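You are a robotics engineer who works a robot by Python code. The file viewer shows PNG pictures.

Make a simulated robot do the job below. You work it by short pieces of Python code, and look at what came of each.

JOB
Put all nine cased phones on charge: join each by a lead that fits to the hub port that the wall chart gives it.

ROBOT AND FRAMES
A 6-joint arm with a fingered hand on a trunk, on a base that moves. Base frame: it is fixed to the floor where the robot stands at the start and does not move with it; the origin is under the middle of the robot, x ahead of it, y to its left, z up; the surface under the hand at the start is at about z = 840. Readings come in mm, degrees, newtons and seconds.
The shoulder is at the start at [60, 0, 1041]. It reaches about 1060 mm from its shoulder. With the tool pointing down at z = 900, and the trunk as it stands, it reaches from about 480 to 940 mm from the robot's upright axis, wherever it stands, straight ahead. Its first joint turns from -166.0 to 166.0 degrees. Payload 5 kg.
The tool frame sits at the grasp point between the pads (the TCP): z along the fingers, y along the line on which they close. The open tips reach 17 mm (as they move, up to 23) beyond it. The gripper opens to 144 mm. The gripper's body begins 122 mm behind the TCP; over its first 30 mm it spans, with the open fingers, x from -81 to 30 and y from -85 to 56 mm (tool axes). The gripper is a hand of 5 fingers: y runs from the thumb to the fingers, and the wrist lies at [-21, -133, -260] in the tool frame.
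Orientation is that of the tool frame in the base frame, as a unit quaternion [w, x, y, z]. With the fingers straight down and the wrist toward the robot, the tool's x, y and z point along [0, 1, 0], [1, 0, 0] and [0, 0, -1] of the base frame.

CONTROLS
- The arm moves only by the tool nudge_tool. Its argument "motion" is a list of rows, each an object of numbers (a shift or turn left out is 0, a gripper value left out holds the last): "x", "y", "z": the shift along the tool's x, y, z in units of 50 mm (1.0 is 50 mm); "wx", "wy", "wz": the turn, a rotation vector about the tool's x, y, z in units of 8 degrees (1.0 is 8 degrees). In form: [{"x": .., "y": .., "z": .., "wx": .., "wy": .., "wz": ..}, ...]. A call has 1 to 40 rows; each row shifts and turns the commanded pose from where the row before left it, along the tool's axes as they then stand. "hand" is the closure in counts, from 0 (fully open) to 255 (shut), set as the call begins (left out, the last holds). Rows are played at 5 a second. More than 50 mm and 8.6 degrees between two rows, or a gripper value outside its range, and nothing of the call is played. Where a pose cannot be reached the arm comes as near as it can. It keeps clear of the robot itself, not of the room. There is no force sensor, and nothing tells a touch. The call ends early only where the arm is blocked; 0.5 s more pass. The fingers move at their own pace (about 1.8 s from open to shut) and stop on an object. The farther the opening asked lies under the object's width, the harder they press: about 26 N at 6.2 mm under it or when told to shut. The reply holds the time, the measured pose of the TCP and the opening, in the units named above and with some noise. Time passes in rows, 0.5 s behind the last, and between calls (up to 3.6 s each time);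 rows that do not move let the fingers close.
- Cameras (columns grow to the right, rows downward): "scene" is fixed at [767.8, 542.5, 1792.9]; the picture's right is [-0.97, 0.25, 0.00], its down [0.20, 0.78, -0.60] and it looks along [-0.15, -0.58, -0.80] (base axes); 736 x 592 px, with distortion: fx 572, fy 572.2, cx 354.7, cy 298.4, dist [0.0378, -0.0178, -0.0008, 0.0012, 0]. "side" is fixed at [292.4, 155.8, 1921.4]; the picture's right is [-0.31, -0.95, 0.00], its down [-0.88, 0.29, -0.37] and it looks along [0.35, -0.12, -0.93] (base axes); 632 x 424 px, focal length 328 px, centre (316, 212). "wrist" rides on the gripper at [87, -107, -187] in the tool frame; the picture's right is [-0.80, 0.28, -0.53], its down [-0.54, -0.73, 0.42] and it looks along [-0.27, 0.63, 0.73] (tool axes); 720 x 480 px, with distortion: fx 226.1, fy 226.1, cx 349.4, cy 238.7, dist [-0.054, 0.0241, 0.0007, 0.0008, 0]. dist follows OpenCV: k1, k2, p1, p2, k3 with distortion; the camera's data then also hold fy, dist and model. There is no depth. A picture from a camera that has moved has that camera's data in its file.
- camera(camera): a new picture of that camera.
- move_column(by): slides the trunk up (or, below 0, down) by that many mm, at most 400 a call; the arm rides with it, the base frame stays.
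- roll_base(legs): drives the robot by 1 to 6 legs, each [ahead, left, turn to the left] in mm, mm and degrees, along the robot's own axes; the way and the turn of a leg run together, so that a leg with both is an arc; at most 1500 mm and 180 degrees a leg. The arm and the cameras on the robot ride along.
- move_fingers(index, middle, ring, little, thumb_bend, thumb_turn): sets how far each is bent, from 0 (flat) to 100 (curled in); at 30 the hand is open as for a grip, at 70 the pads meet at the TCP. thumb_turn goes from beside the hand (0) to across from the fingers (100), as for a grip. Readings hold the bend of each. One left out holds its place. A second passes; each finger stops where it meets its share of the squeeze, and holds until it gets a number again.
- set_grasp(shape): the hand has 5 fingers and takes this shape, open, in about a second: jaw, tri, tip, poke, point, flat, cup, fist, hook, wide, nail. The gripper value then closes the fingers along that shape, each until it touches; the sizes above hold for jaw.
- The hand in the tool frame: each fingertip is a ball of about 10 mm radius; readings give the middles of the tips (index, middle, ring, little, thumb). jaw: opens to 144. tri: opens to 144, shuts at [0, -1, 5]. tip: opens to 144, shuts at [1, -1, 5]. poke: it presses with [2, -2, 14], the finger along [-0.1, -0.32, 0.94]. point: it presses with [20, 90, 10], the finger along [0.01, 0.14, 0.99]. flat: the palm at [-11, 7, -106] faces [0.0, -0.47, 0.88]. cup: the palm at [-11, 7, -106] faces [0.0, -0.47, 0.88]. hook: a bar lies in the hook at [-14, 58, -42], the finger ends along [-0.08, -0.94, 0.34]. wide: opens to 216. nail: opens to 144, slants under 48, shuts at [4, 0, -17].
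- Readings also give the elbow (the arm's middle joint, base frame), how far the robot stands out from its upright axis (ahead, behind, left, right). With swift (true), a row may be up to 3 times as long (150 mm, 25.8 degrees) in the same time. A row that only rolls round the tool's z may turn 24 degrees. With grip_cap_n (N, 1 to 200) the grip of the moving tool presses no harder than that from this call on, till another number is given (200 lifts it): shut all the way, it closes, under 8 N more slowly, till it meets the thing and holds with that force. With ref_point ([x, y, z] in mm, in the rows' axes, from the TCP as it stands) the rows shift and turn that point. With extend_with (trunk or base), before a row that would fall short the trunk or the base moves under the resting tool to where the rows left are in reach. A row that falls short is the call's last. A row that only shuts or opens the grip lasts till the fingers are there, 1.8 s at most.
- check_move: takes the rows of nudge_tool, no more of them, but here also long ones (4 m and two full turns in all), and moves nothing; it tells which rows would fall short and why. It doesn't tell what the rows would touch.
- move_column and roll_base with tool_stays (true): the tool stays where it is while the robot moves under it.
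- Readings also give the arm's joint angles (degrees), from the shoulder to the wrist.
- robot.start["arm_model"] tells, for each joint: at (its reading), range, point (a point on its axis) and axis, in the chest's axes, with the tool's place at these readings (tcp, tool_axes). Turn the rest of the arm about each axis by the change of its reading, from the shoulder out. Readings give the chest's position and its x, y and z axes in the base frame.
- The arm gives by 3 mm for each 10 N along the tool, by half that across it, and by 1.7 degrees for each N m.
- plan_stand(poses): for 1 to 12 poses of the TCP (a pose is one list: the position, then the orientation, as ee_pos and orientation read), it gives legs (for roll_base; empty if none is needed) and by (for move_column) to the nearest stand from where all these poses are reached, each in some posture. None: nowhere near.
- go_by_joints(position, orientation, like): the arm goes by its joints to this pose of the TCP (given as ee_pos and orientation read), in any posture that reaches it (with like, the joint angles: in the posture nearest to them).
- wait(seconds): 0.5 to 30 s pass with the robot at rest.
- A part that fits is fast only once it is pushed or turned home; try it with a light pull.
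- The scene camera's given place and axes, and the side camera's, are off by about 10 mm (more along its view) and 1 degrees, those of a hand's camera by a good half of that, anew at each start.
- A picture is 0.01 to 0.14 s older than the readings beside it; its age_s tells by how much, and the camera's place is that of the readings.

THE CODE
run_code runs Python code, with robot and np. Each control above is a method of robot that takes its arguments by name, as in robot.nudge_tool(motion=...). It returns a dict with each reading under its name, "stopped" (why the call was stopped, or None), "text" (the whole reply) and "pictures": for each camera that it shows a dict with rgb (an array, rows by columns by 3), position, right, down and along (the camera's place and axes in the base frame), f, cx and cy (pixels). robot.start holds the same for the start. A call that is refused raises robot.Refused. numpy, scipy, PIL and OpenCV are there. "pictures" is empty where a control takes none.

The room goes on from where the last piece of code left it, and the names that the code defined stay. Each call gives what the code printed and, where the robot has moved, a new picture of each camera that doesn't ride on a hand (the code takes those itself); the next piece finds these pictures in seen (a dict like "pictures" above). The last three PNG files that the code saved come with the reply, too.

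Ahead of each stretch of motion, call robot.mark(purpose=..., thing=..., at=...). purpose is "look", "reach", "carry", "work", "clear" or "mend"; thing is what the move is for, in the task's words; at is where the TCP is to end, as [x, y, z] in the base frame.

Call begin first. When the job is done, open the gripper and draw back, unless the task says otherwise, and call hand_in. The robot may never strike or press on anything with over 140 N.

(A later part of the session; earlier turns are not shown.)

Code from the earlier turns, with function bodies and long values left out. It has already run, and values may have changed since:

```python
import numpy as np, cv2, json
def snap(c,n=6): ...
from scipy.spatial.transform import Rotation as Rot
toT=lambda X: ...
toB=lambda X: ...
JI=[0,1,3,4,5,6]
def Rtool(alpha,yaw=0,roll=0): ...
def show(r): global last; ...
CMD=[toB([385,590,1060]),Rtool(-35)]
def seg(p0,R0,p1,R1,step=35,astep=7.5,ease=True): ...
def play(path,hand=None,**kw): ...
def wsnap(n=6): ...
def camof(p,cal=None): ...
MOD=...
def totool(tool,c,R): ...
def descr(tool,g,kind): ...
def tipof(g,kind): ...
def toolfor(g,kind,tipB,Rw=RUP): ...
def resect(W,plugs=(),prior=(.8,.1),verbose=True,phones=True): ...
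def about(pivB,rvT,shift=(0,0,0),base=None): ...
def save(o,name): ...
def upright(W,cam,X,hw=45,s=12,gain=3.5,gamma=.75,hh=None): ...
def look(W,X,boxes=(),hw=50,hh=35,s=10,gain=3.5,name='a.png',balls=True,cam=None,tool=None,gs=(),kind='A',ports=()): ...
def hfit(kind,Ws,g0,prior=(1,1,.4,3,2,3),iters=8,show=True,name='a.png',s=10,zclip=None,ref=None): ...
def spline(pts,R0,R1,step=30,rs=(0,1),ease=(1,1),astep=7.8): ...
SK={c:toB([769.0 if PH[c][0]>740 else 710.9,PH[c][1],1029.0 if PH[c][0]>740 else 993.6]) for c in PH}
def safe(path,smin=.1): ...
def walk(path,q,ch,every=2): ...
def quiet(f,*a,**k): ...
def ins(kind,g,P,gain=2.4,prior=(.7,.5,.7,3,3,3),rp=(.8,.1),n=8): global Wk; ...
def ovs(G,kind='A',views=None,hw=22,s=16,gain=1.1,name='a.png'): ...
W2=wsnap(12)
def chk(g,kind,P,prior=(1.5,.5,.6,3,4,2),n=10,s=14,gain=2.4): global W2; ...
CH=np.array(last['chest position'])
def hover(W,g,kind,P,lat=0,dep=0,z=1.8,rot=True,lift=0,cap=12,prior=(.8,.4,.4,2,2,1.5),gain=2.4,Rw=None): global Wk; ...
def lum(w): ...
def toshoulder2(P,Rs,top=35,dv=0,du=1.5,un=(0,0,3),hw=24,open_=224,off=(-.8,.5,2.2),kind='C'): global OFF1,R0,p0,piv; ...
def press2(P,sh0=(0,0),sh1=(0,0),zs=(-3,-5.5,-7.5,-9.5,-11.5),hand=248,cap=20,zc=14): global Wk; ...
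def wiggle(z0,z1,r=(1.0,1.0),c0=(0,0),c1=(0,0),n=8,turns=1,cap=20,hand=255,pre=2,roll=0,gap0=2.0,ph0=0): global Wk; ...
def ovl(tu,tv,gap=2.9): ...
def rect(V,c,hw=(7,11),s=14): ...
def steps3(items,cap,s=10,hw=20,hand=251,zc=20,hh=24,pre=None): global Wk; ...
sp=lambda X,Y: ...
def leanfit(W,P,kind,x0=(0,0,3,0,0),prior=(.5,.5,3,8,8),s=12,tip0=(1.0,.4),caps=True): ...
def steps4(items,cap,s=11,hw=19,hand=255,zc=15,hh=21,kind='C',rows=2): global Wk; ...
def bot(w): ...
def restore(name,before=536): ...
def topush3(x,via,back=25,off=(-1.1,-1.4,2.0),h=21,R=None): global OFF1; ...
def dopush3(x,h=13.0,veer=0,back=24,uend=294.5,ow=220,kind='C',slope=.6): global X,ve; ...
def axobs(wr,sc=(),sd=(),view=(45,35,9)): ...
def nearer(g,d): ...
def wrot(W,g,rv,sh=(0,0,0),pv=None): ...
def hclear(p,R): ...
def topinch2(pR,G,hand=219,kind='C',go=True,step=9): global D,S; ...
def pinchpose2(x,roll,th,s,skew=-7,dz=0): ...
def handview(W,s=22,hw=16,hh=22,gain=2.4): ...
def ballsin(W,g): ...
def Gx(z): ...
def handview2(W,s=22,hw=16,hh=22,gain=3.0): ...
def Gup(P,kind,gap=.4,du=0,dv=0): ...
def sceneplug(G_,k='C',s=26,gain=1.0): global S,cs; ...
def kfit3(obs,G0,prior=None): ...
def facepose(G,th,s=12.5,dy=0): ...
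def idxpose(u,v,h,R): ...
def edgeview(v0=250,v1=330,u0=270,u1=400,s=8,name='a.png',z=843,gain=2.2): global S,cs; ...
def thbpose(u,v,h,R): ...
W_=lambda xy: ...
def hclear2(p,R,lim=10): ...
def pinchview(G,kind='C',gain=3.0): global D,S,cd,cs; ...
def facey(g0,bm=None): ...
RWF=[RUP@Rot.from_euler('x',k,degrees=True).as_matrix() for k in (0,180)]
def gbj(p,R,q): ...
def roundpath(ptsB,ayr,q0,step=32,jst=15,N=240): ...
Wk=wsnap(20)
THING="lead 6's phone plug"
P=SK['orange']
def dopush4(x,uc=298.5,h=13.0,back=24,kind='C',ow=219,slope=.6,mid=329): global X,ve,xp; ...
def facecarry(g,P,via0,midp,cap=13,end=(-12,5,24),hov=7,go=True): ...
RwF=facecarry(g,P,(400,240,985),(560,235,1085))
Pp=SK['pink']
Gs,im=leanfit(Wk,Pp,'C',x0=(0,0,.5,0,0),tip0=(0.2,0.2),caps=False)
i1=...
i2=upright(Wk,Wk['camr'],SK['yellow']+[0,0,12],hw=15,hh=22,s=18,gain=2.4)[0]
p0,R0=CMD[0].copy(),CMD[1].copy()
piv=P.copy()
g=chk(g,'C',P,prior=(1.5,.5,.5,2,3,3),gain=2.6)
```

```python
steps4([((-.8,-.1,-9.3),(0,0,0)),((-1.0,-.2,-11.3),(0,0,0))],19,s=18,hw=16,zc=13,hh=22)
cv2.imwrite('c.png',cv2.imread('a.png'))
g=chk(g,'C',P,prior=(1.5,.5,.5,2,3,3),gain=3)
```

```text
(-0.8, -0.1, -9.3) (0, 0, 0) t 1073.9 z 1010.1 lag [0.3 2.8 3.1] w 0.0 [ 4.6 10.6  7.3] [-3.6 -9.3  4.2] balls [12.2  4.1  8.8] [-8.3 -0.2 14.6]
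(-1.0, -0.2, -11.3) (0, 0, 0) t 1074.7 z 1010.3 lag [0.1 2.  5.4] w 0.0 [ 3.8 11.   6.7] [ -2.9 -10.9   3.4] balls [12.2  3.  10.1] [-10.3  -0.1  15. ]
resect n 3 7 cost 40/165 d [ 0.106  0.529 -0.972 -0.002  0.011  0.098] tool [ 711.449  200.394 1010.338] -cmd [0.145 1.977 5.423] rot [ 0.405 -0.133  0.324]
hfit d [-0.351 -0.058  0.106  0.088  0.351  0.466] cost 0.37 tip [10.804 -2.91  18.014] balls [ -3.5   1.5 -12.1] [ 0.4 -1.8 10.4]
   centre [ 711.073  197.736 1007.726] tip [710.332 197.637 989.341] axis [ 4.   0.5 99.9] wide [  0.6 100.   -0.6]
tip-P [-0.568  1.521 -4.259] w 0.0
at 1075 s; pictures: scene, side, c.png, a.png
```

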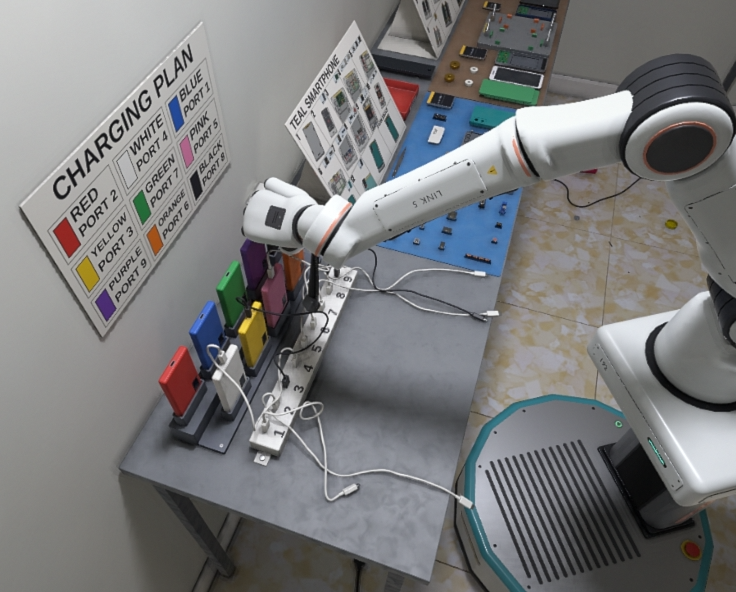

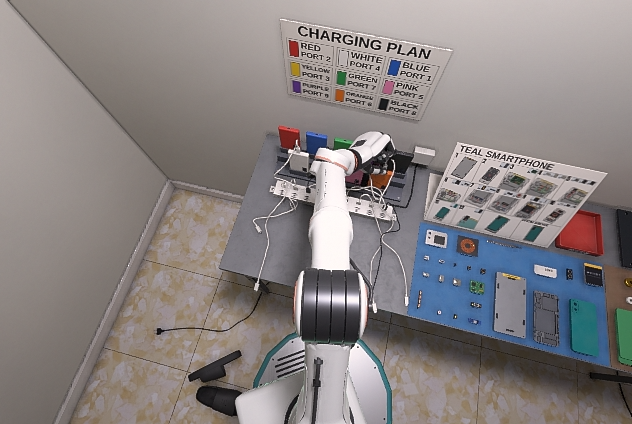

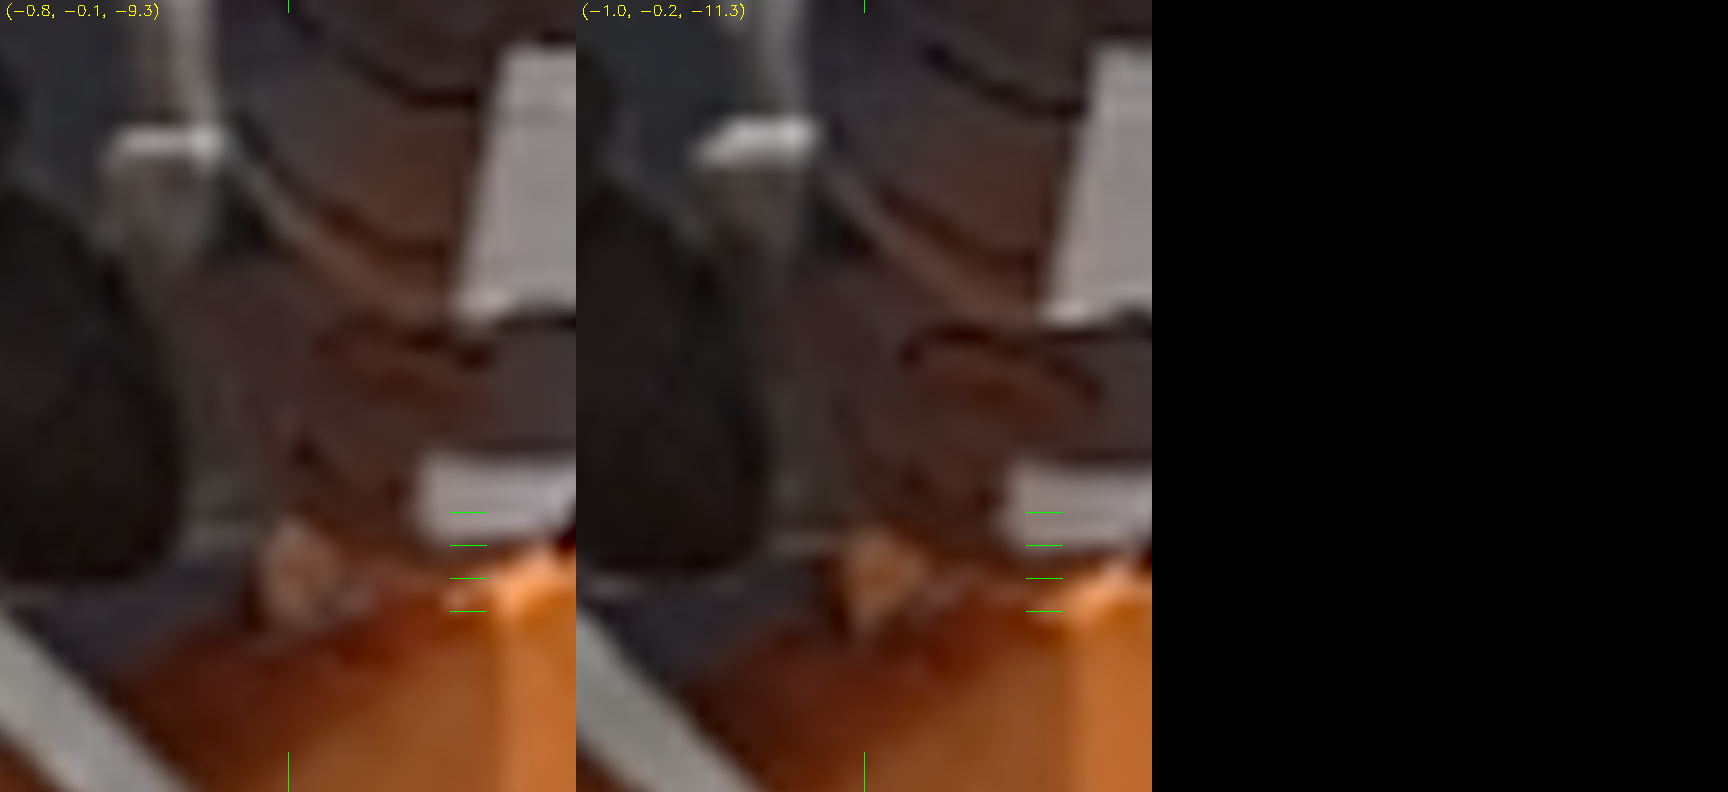

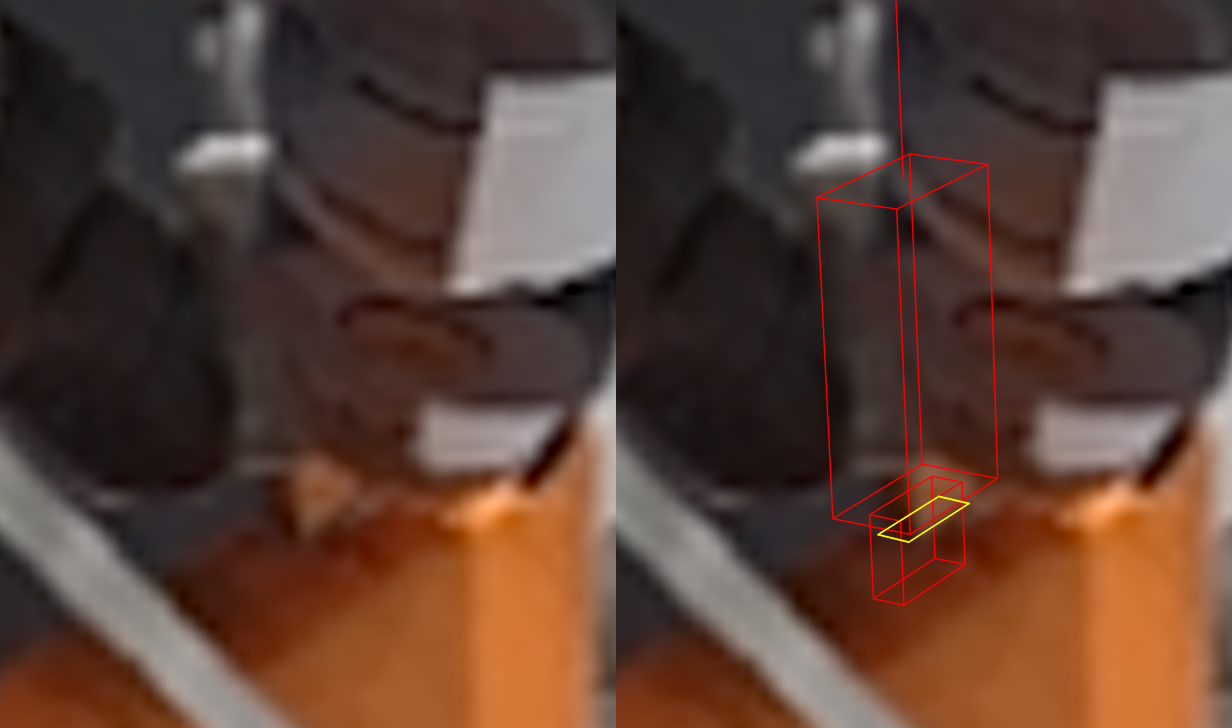

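```python
robot.mark(purpose='mend',thing=THING,at=list(p0+[0,0,-2]))
play([about(piv,(0,0,0),sh,(p0,R0)) for sh in [(-.5,.8,-7),(0,1.2,-3.5),(0,1.2,-2.0),(0,1.2,-2.0)]],hand=255,grip_cap_n=12)
Wk=wsnap(24); resect(Wk)
g0=totool(Wk['tool'],*Gup(P+[0,0,0],'C',9.5,du=0,dv=0)); Rl=Rot.from_rotvec(Wk['tool'][1].T@toB(np.radians([-3,6,0]))).as_matrix(); t0=tipof(g0,'C'); g0=(t0+Rl@(g0[0]-t0),Rl@g0[1])
g=hfit('C',[Wk],g0,prior=(2,1,1,4,5,5),s=14,iters=12,zclip=P[2],name='c.png'); descr(Wk['tool'],g,'C'); print(toT(Wk['tool'][0]+Wk['tool'][1]@tipof(g,'C')-P))
look(Wk,P+[0,0,18],hw=20,hh=28,s=18,gain=3,gs=[g],tool=Wk['tool'],cam=Wk['camr'],ports=[P],name='a.png',kind='C',balls=True)
S=snap('scene',16); cs=camof(S); D=snap('side',16); cd=camof(D); ovs((Wk['tool'][0]+Wk['tool'][1]@g[0],Wk['tool'][1]@g[1]),'C',hw=18,s=14,gain=1.6,name='b.png')
```

```text
t 1075.8 T [ 711.303  197.968 1013.1  ] alpha 4.3 y [ 0.997 -0.007  0.08 ] w 0.0 stop None q [21.5, 35.6, 0.0, 91.1, 114.6, -45.9, -110.2] chest [50.4, 201.2, 1169.3]
   n 4 cmd [ 712.304  199.817 1014.215] meas-cmd [-1.001 -1.849 -1.115] rot [0.13  0.195 0.113] tips [1.8, 10.3, 6.7] [1.7, -13.5, 5.1]
resect n 4 7 cost 42/172 d [ 1.169 -0.456 -0.746  0.018 -0.089  0.071] tool [ 710.986  199.19  1016.738] -cmd [-1.318 -0.626  2.523] rot [0.307 0.089 0.204]
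hfit d [ 0.207 -0.057  0.168  0.88  -0.181 -1.151] cost 1.34 tip [10.237 -1.799 17.23 ] balls [-2.9 -0.7 -9.4] [-6.   0.8 14.2]
   centre [ 712.677  197.033 1015.101] tip [710.809 196.441 996.805] axis [10.2  3.2 99.4] wide [-1.6 99.9 -3.1]
[-0.091  0.324  3.205]
at 1076 s; pictures: scene, side, c.png, a.png, b.png
```

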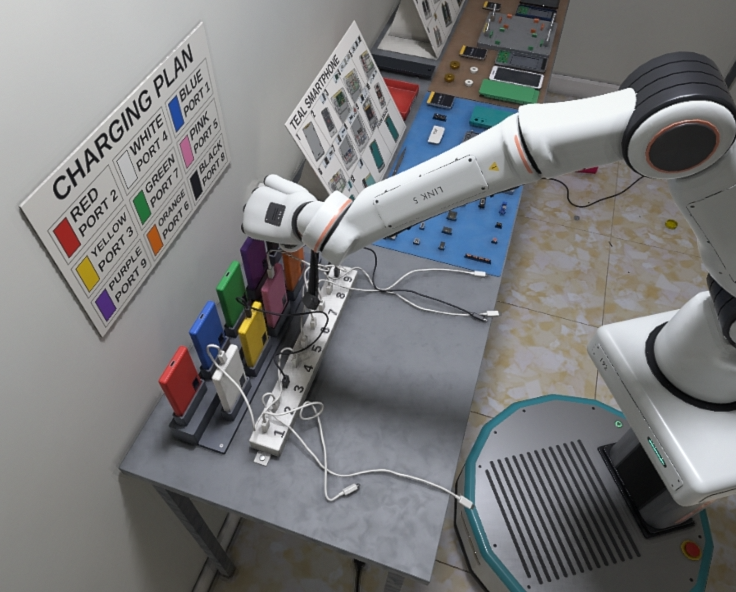

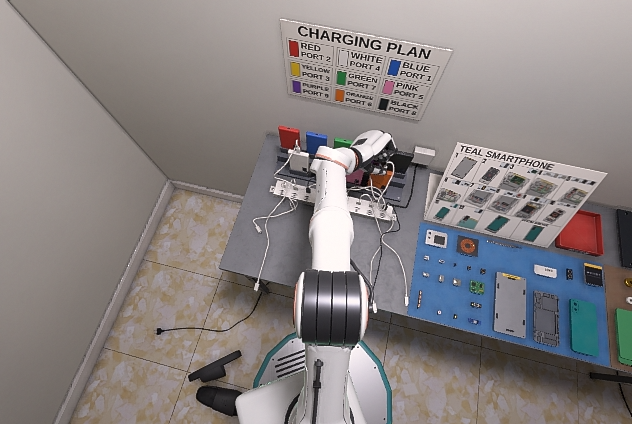

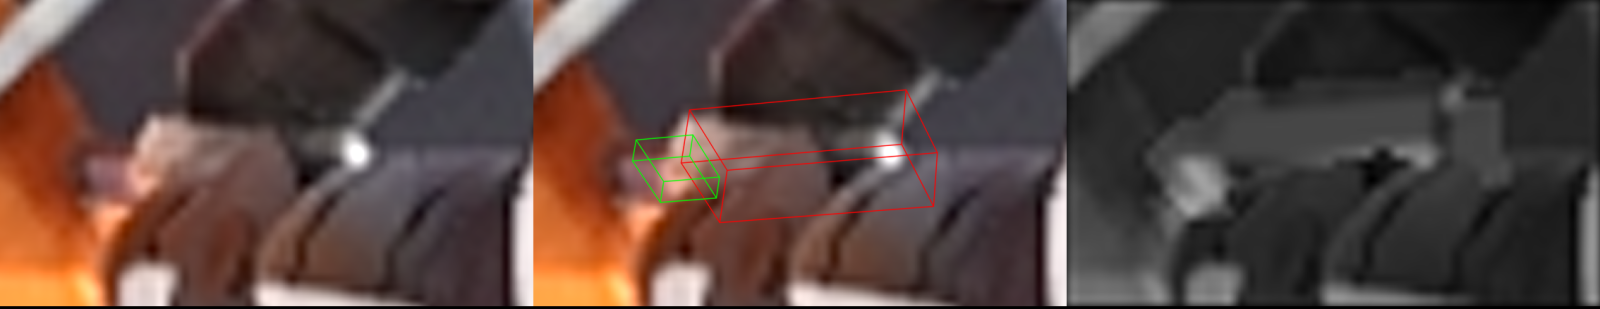

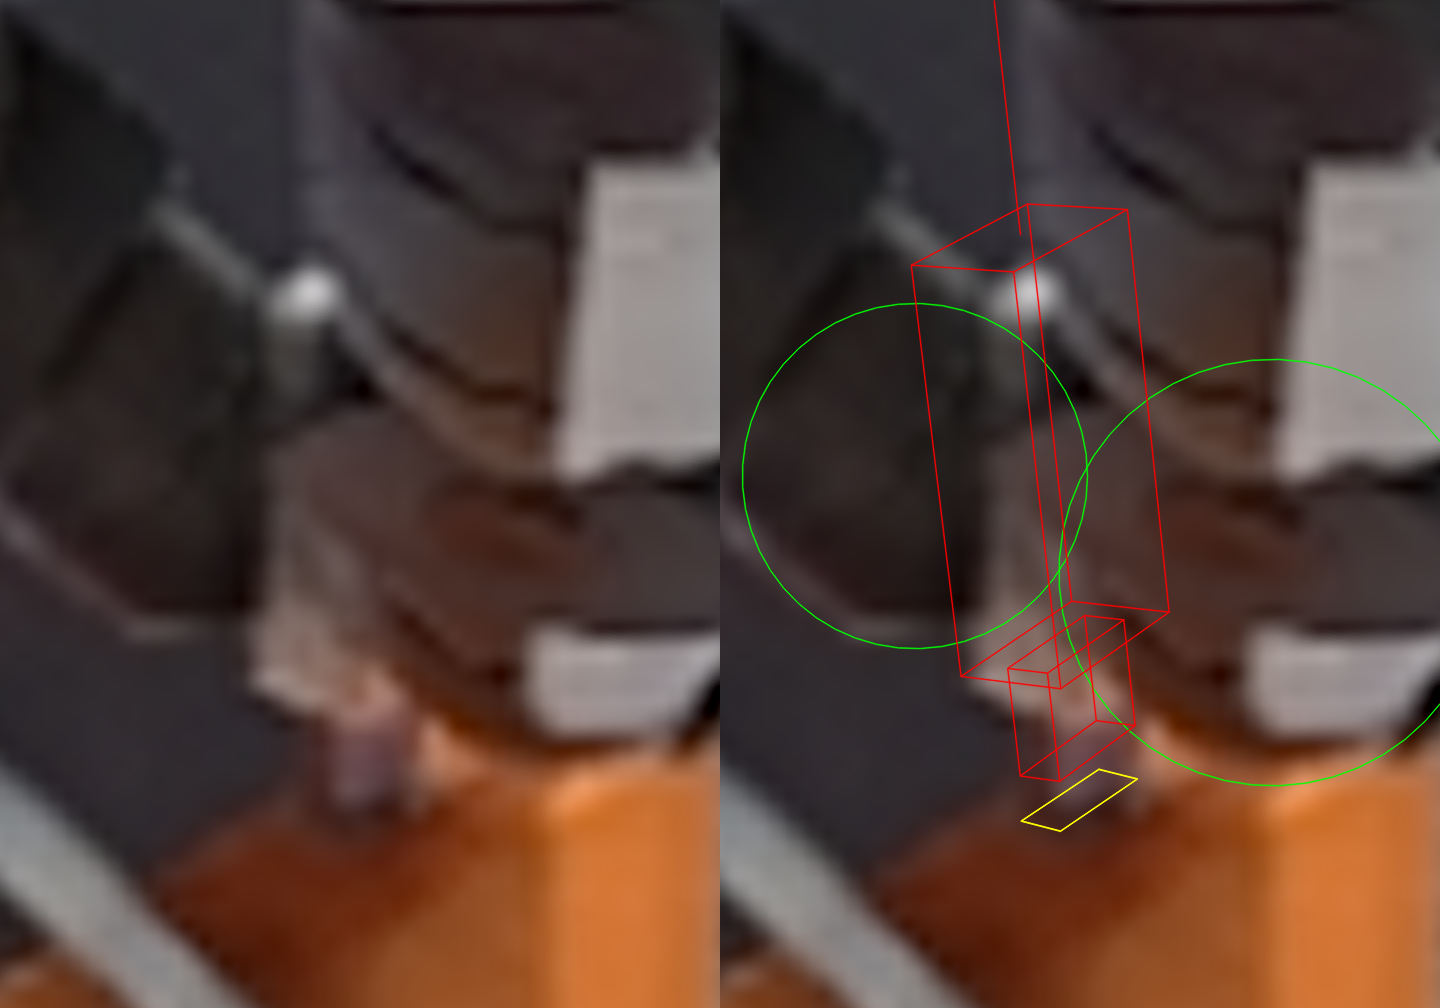

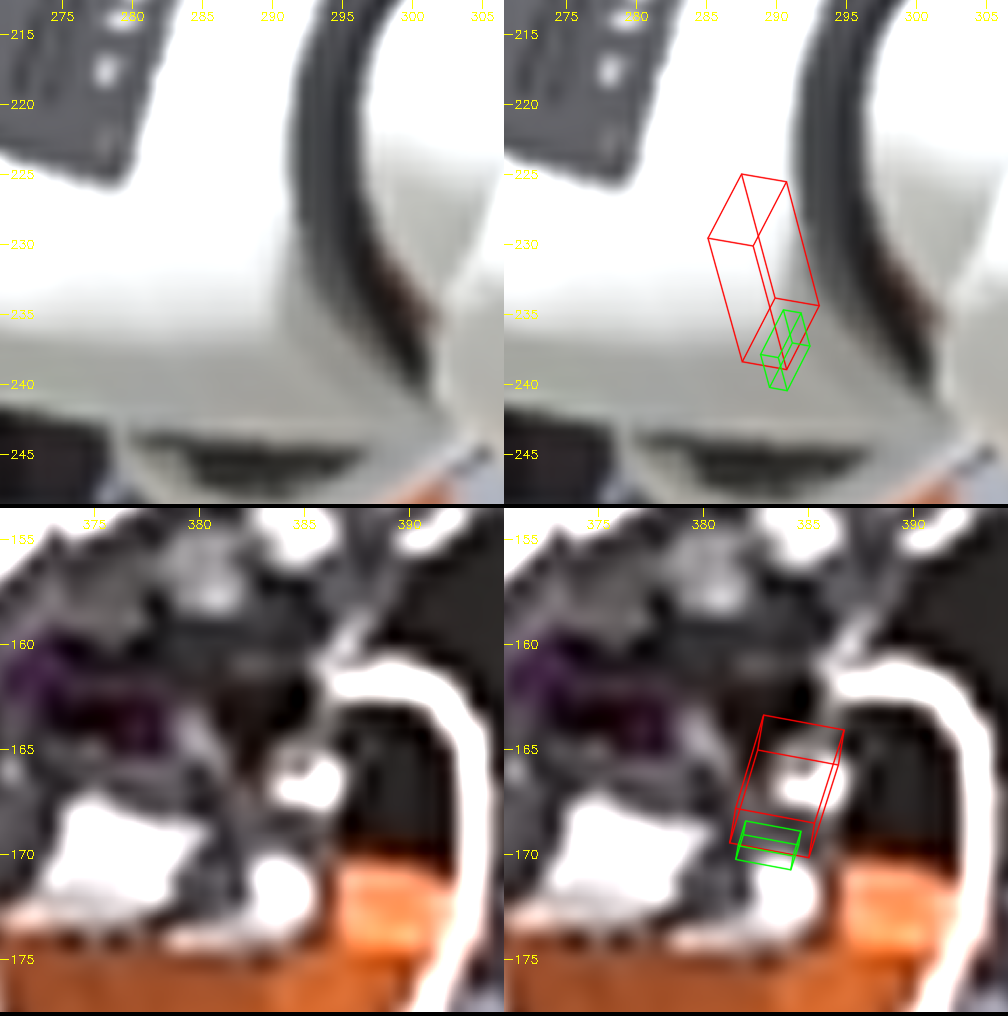

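```python
def ghand(W,P,du,dv,dz,lu,lv,yaw=0,kind='C'):
    R=Rot.from_rotvec(toB(np.radians([-lv,lu,0]))).as_matrix()@Rot.from_rotvec([0,0,np.radians(yaw)]).as_matrix()@RwF
    m=MOD[kind]; return totool(W['tool'],P+toB([du,dv,dz])+R[:,0]*(m[0]+m[4]),R)
ims=[]; gs_=[]
for a in [(-1,1,1.8,0,-9),(-1,1,1.8,-2,-5),(-1,2,2.2,1,-14)]:
    g_=hfit('C',[Wk],ghand(Wk,P,*a),prior=(1.5,1,.7,2,2,5),s=14,iters=12,zclip=P[2],show=False); descr(Wk['tool'],g_,'C'); print(toT(Wk['tool'][0]+Wk['tool'][1]@tipof(g_,'C')-P)); gs_.append(g_)
    im=look(Wk,P+[0,0,15],hw=13,hh=22,s=18,gain=3,gs=[g_],tool=Wk['tool'],cam=Wk['camr'],ports=[P],name=None,kind='C',balls=False); ims.append(im[:,im.shape[1]//2:])
save(np.hstack([im[:,:im.shape[1]//2]]+ims),'a.png')
```

```text
hfit d [-0.971  1.137 -0.282 -0.853  0.111  2.461] cost 1.06 tip [12.538 -2.661 18.246] balls [ -1.6   0.8 -11.6] [-2.4  1.5 12.3]
   centre [ 710.182  195.513 1012.792] tip [710.141 197.609 994.512] axis [  0.2 -11.4  99.3] wide [ 1.5 99.3 11.4]
[-0.759  1.492  0.912]
hfit d [-0.378  1.109 -0.208 -0.892  0.204  1.487] cost 1.01 tip [12.306 -2.705 17.685] balls [ -2.6  -0.2 -12.2] [-2.5  0.4 11.6]
   centre [ 709.478  196.65  1013.446] tip [710.05  197.778 995.089] axis [-3.1 -6.1 99.8] wide [ 1.5 99.8  6.2]
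[-0.85   1.662  1.489]
hfit d [-1.289  0.301 -0.506 -0.154  0.105  2.405] cost 1.11 tip [12.873 -2.462 18.087] balls [ -1.4   1.8 -11.1] [-2.7  2.6 12.7]
   centre [ 710.702  194.27  1012.464] tip [710.348 197.968 994.443] axis [  1.9 -20.1  97.9] wide [ 0.4 98.  20.1]
[-0.552  1.852  0.843]
at 1076 s; pictures: a.png
```

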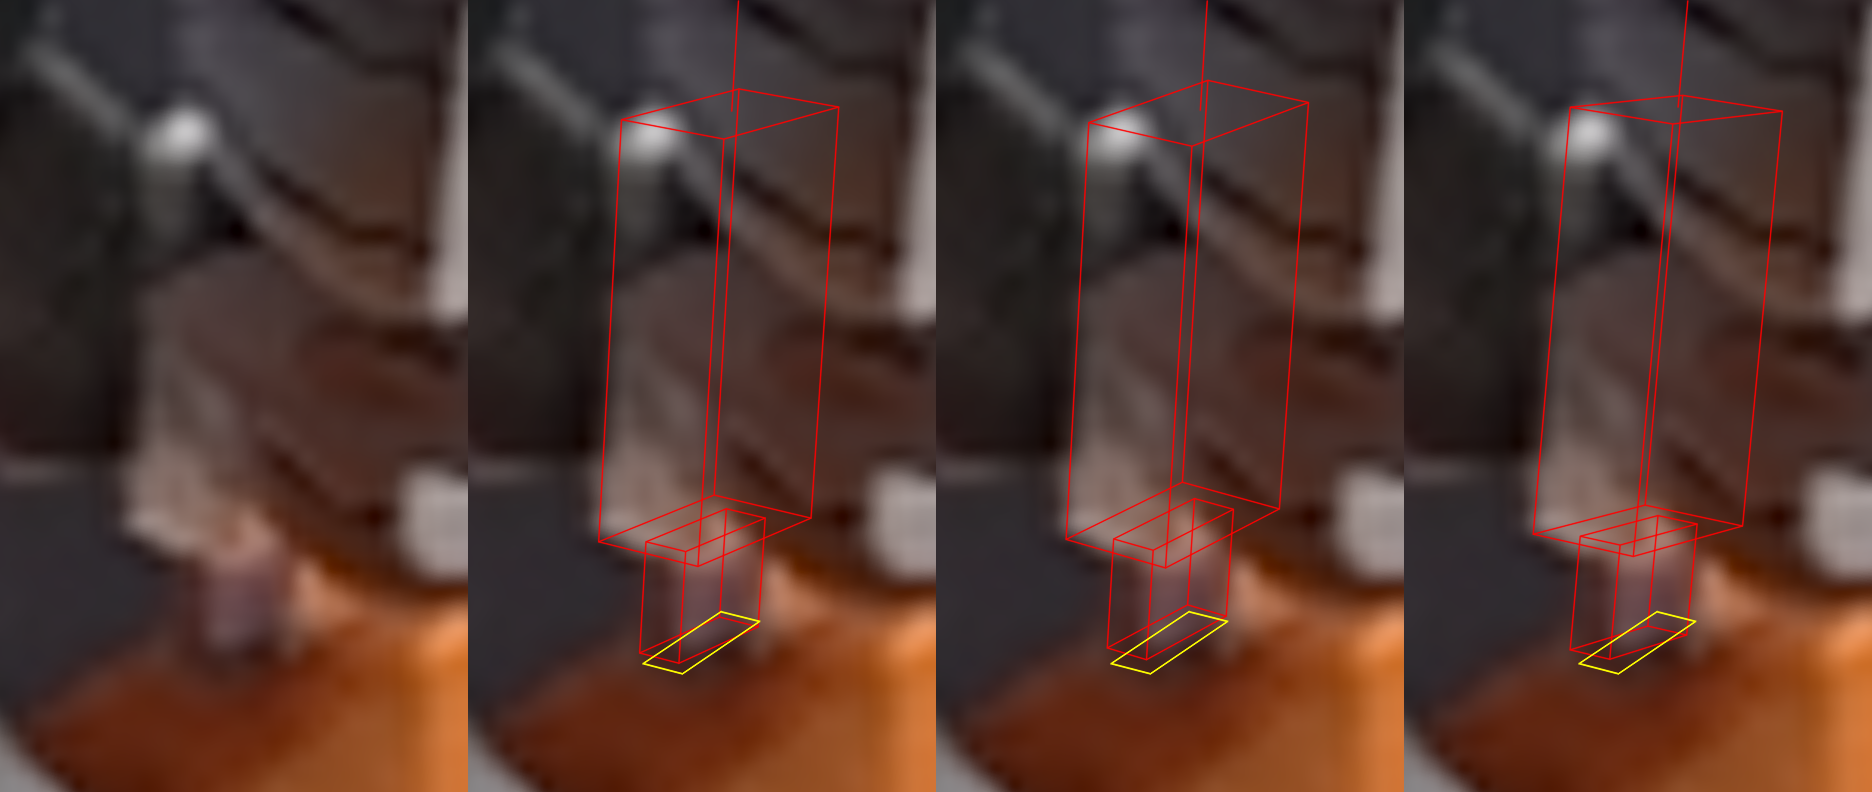

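```python
g=gs_[0]; tipB=Wk['tool'][0]+Wk['tool'][1]@tipof(g,'C')
p0,R0=about(tipB,(-4,0,0),(.6,-1.2,.3)); piv=P.copy()
robot.mark(purpose='work',thing=THING,at=list(p0+[0,0,-6]))
steps4([((0,0,0),(0,0,0)),((0,.1,-2.4),(0,0,0)),((-.2,.4,-4.6),(0,0,0))],12,s=18,hw=16,zc=13,hh=22)
cv2.imwrite('c.png',cv2.imread('a.png'))
g=chk(g,'C',P,prior=(1.5,.7,.5,2,2,4),gain=3)
```

```text
(0, 0, 0) (0, 0, 0) t 1077.1 z 1016.9 lag [-0.5 -0.3  2.6] w 0.0 [ 1.  11.2  7.2] [  2.3 -13.3   4.8] balls [13.1 -0.6 18.2] [-11.4   2.   17.1]
(0, 0.1, -2.4) (0, 0, 0) t 1077.7 z 1015.2 lag [-0.5 -0.5  3.2] w 0.0 [ 1.  11.2  7.2] [ -0.2 -13.6   5. ] balls [13.1 -0.7 16.5] [-11.8  -0.   16.9]
(-0.2, 0.4, -4.6) (0, 0, 0) t 1078.5 z 1014.4 lag [-0.4 -0.9  4.7] w 0.0 [ 2.3 10.9  7.2] [  0.7 -12.1   5. ] balls [12.8  0.1 14.9] [-10.3   0.4  15.7]
resect n 2 7 cost 32/154 d [-0.354  0.43  -0.831  0.024 -0.058  0.131] tool [ 712.243  199.457 1014.433] -cmd [-0.461 -0.929  4.72 ] rot [-0.009  0.036  0.139]
hfit d [ 1.468  0.295 -0.31  -0.412 -1.223 -0.41 ] cost 1.10 tip [11.831 -1.828 16.962] balls [ -4.    0.6 -11.8] [-2.8  0.4 11.3]
   centre [ 711.755  195.727 1012.252] tip [712.131 196.564 993.875] axis [-2.  -4.6 99.9] wide [ 2.3 99.9  4.6]
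tip-P [1.231 0.448 0.275] w 0.0
at 1079 s; pictures: scene, side, c.png, a.png
```

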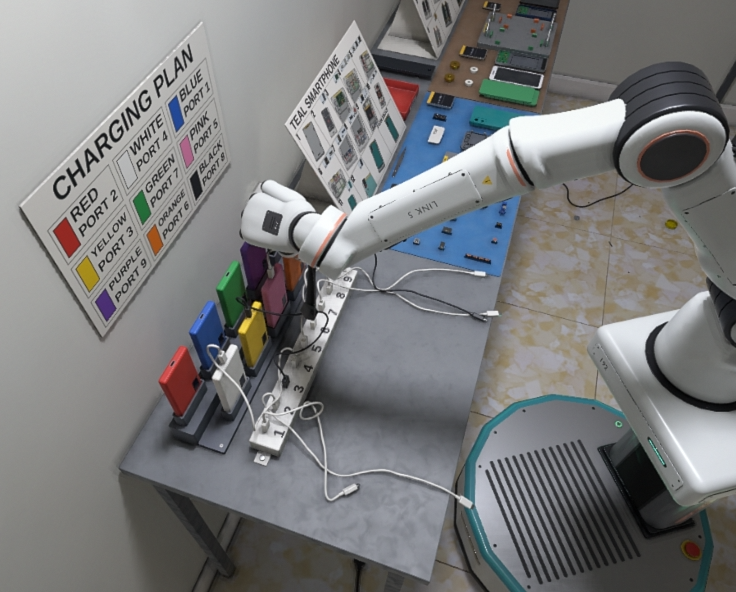

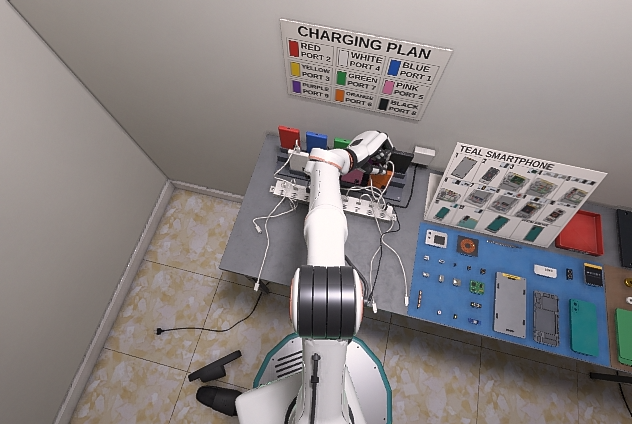

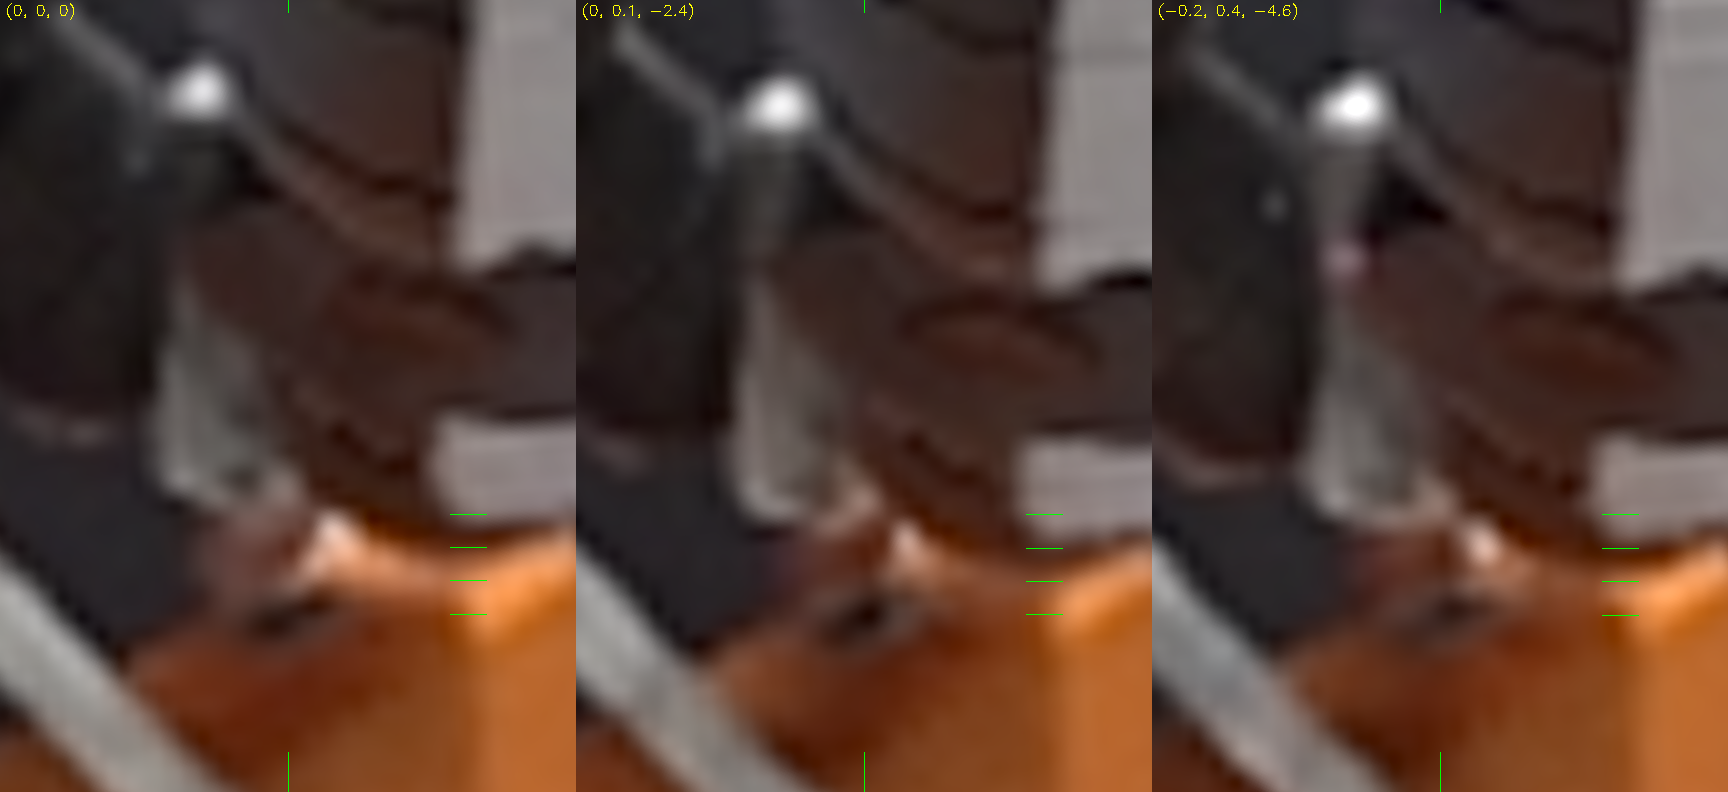

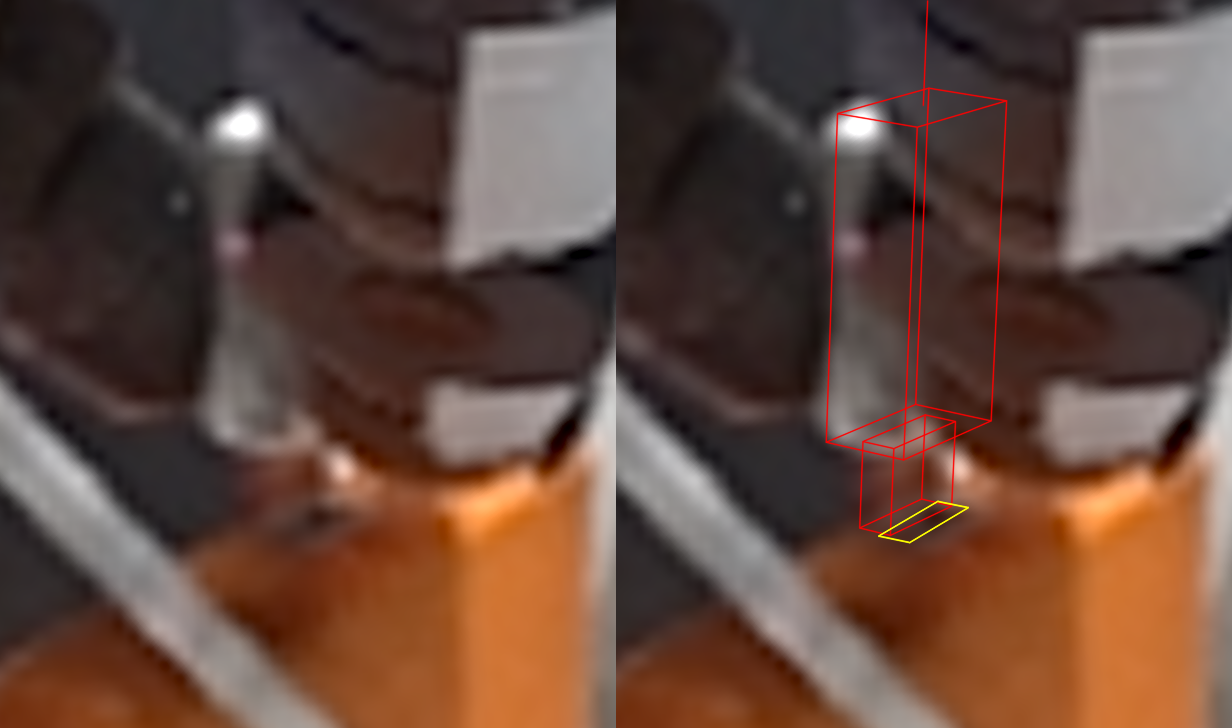

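```python
tipB=Wk['tool'][0]+Wk['tool'][1]@tipof(g,'C')
robot.mark(purpose='work',thing=THING,at=list(p0))
quiet(play,[about(piv,(0,0,0),(-.2,.2,-.6),(p0,R0))],hand=255,grip_cap_n=13)
p0,R0=about(tipB,(-2,0,0),(-1.9,-.3,-1.0),(p0,R0))
steps4([((0,0,0),(0,0,0))],13,s=18,hw=16,zc=13,hh=22,rows=3)
g=chk(g,'C',P,prior=(1.0,.7,.5,2,2,3),gain=3,n=20,s=18)
save(upright(W2,W2['camr'],P+[0,0,4],hw=12,hh=10,s=40,gain=3.2)[0],'c.png')
```

```text
(0, 0, 0) (0, 0, 0) t 1080.3 z 1015.4 lag [-0.4 -0.3  2.2] w 0.0 [ 1.2 11.4  6.9] [  0.4 -13.    5.3] balls [11.5  0.  17. ] [-12.9   0.5  16.7]
resect n 3 7 cost 31/150 d [ 0.09   0.667 -0.759  0.052 -0.089  0.081] tool [ 710.549  200.084 1015.379] -cmd [-0.456 -0.313  2.199] rot [0.226 0.025 0.235]
hfit d [-0.215 -0.298  0.127  0.344  0.917  0.771] cost 1.05 tip [11.586 -2.275 17.472] balls [ -2.5   0.3 -12.5] [-2.8  0.4 12. ]
   centre [ 709.939  195.996 1013.092] tip [710.021 196.026 994.693] axis [ -0.4  -0.2 100. ] wide [  1.5 100.    0.2]
tip-P [-0.879 -0.091  1.093] w 0.0
at 1080 s; pictures: scene, side, a.png, c.png
```

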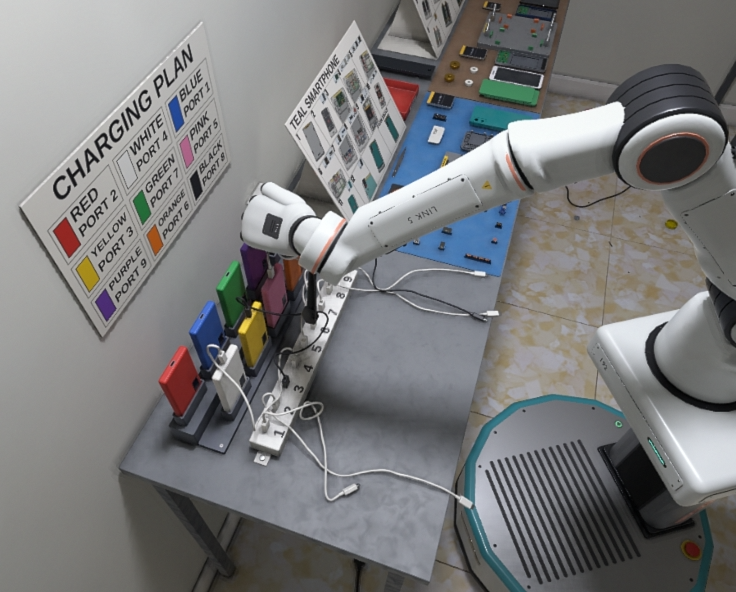

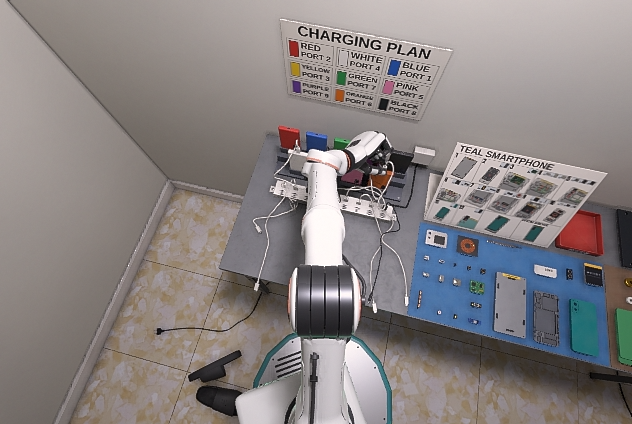

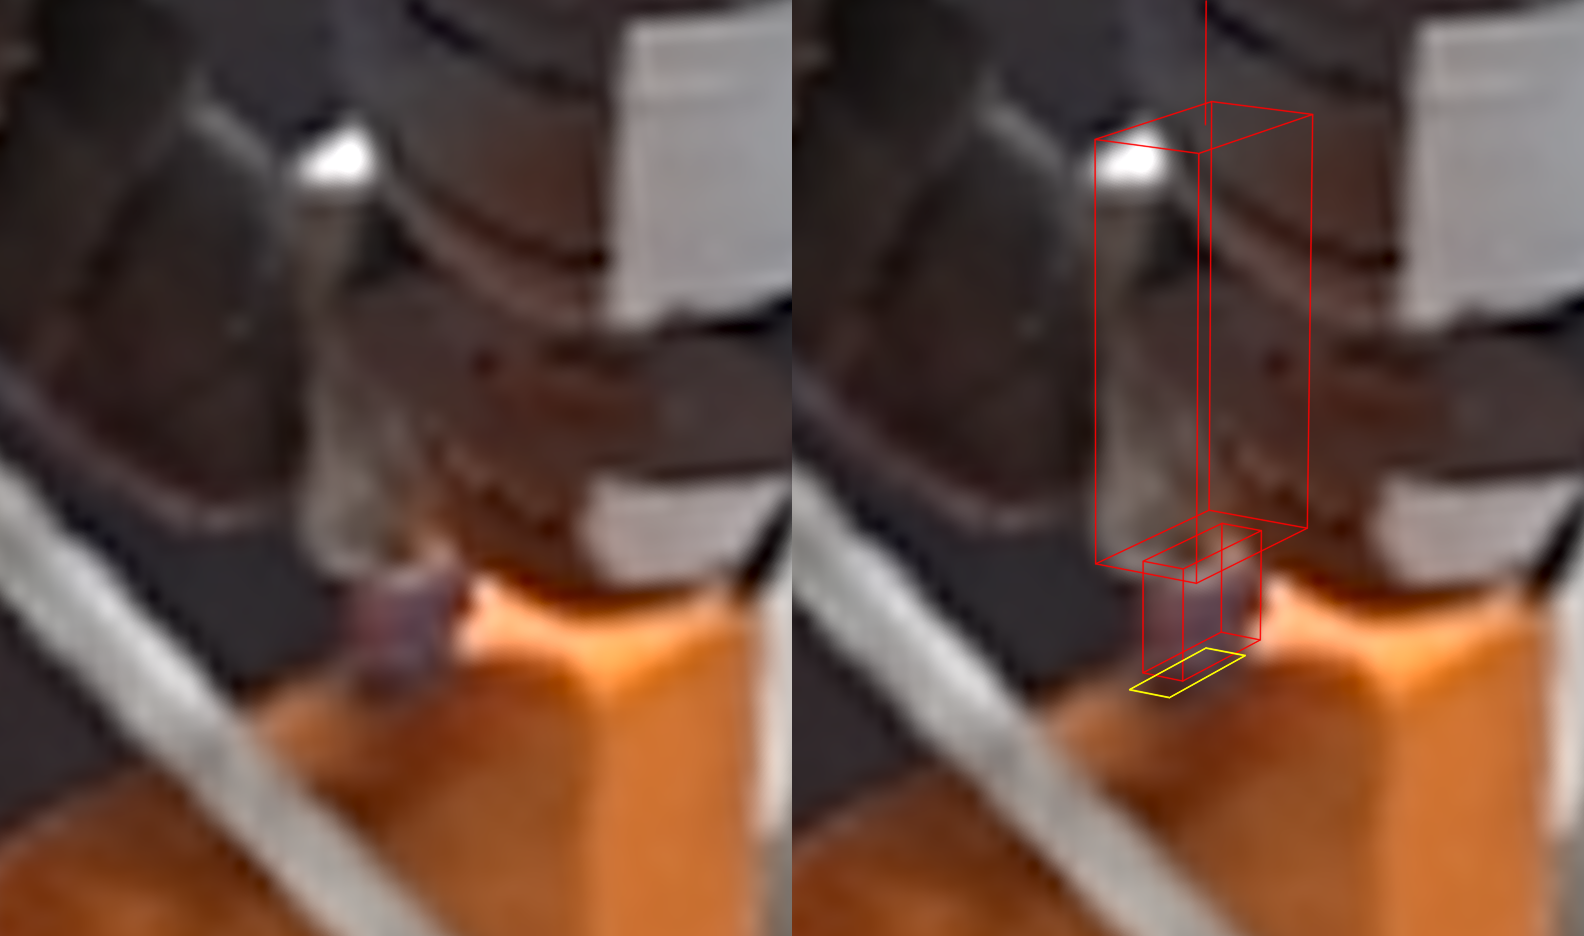

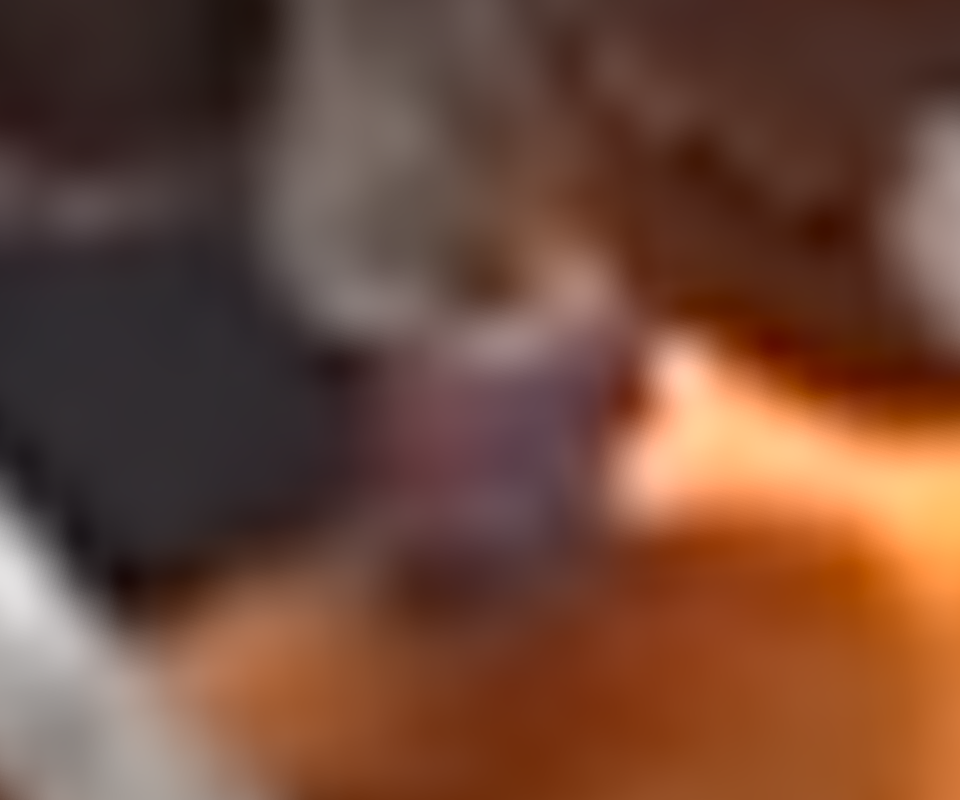

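```python
steps4([((.2,0,-2.6),(0,0,0)),((.2,0,-5.2),(0,0,0))],14,s=18,hw=16,zc=13,hh=22)
cv2.imwrite('c.png',cv2.imread('a.png')[:,:1152])
g=chk(g,'C',P,prior=(1.5,.7,.5,2,2,3),gain=3,n=16,s=18)
```

```text
(0.2, 0, -2.6) (0, 0, 0) t 1081.2 z 1013.6 lag [-0.2 -0.1  3. ] w 0.0 [ 1.8 10.9  7.4] [ -0.3 -12.4   5.9] balls [11.5  0.3 14.5] [-11.9  -0.2  15. ]
(0.2, 0, -5.2) (0, 0, 0) t 1081.7 z 1013.2 lag [-0.3 -0.1  5.2] w 0.0 [ 3.8 11.2  7.1] [ -0.2 -12.1   4.6] balls [11.8  1.9 12.9] [-11.8   0.7  15.4]
resect n 3 7 cost 35/146 d [ 1.508 -0.513 -1.281  0.09  -0.109  0.075] tool [ 710.871  200.279 1013.178] -cmd [-0.334 -0.118  5.197] rot [ 0.176 -0.155  0.2  ]
hfit d [-0.264  0.184 -0.15  -0.475  0.488  1.612] cost 0.88 tip [11.53  -2.311 17.887] balls [ -4.1   2.1 -12.2] [-1.6  0.3 11.3]
   centre [ 710.42   196.371 1010.629] tip [710.393 195.871 992.236] axis [  0.1   2.7 100. ] wide [ 2.4 99.9 -2.7]
tip-P [-0.507 -0.246 -1.364] w 0.0
at 1082 s; pictures: scene, side, c.png, a.png
```

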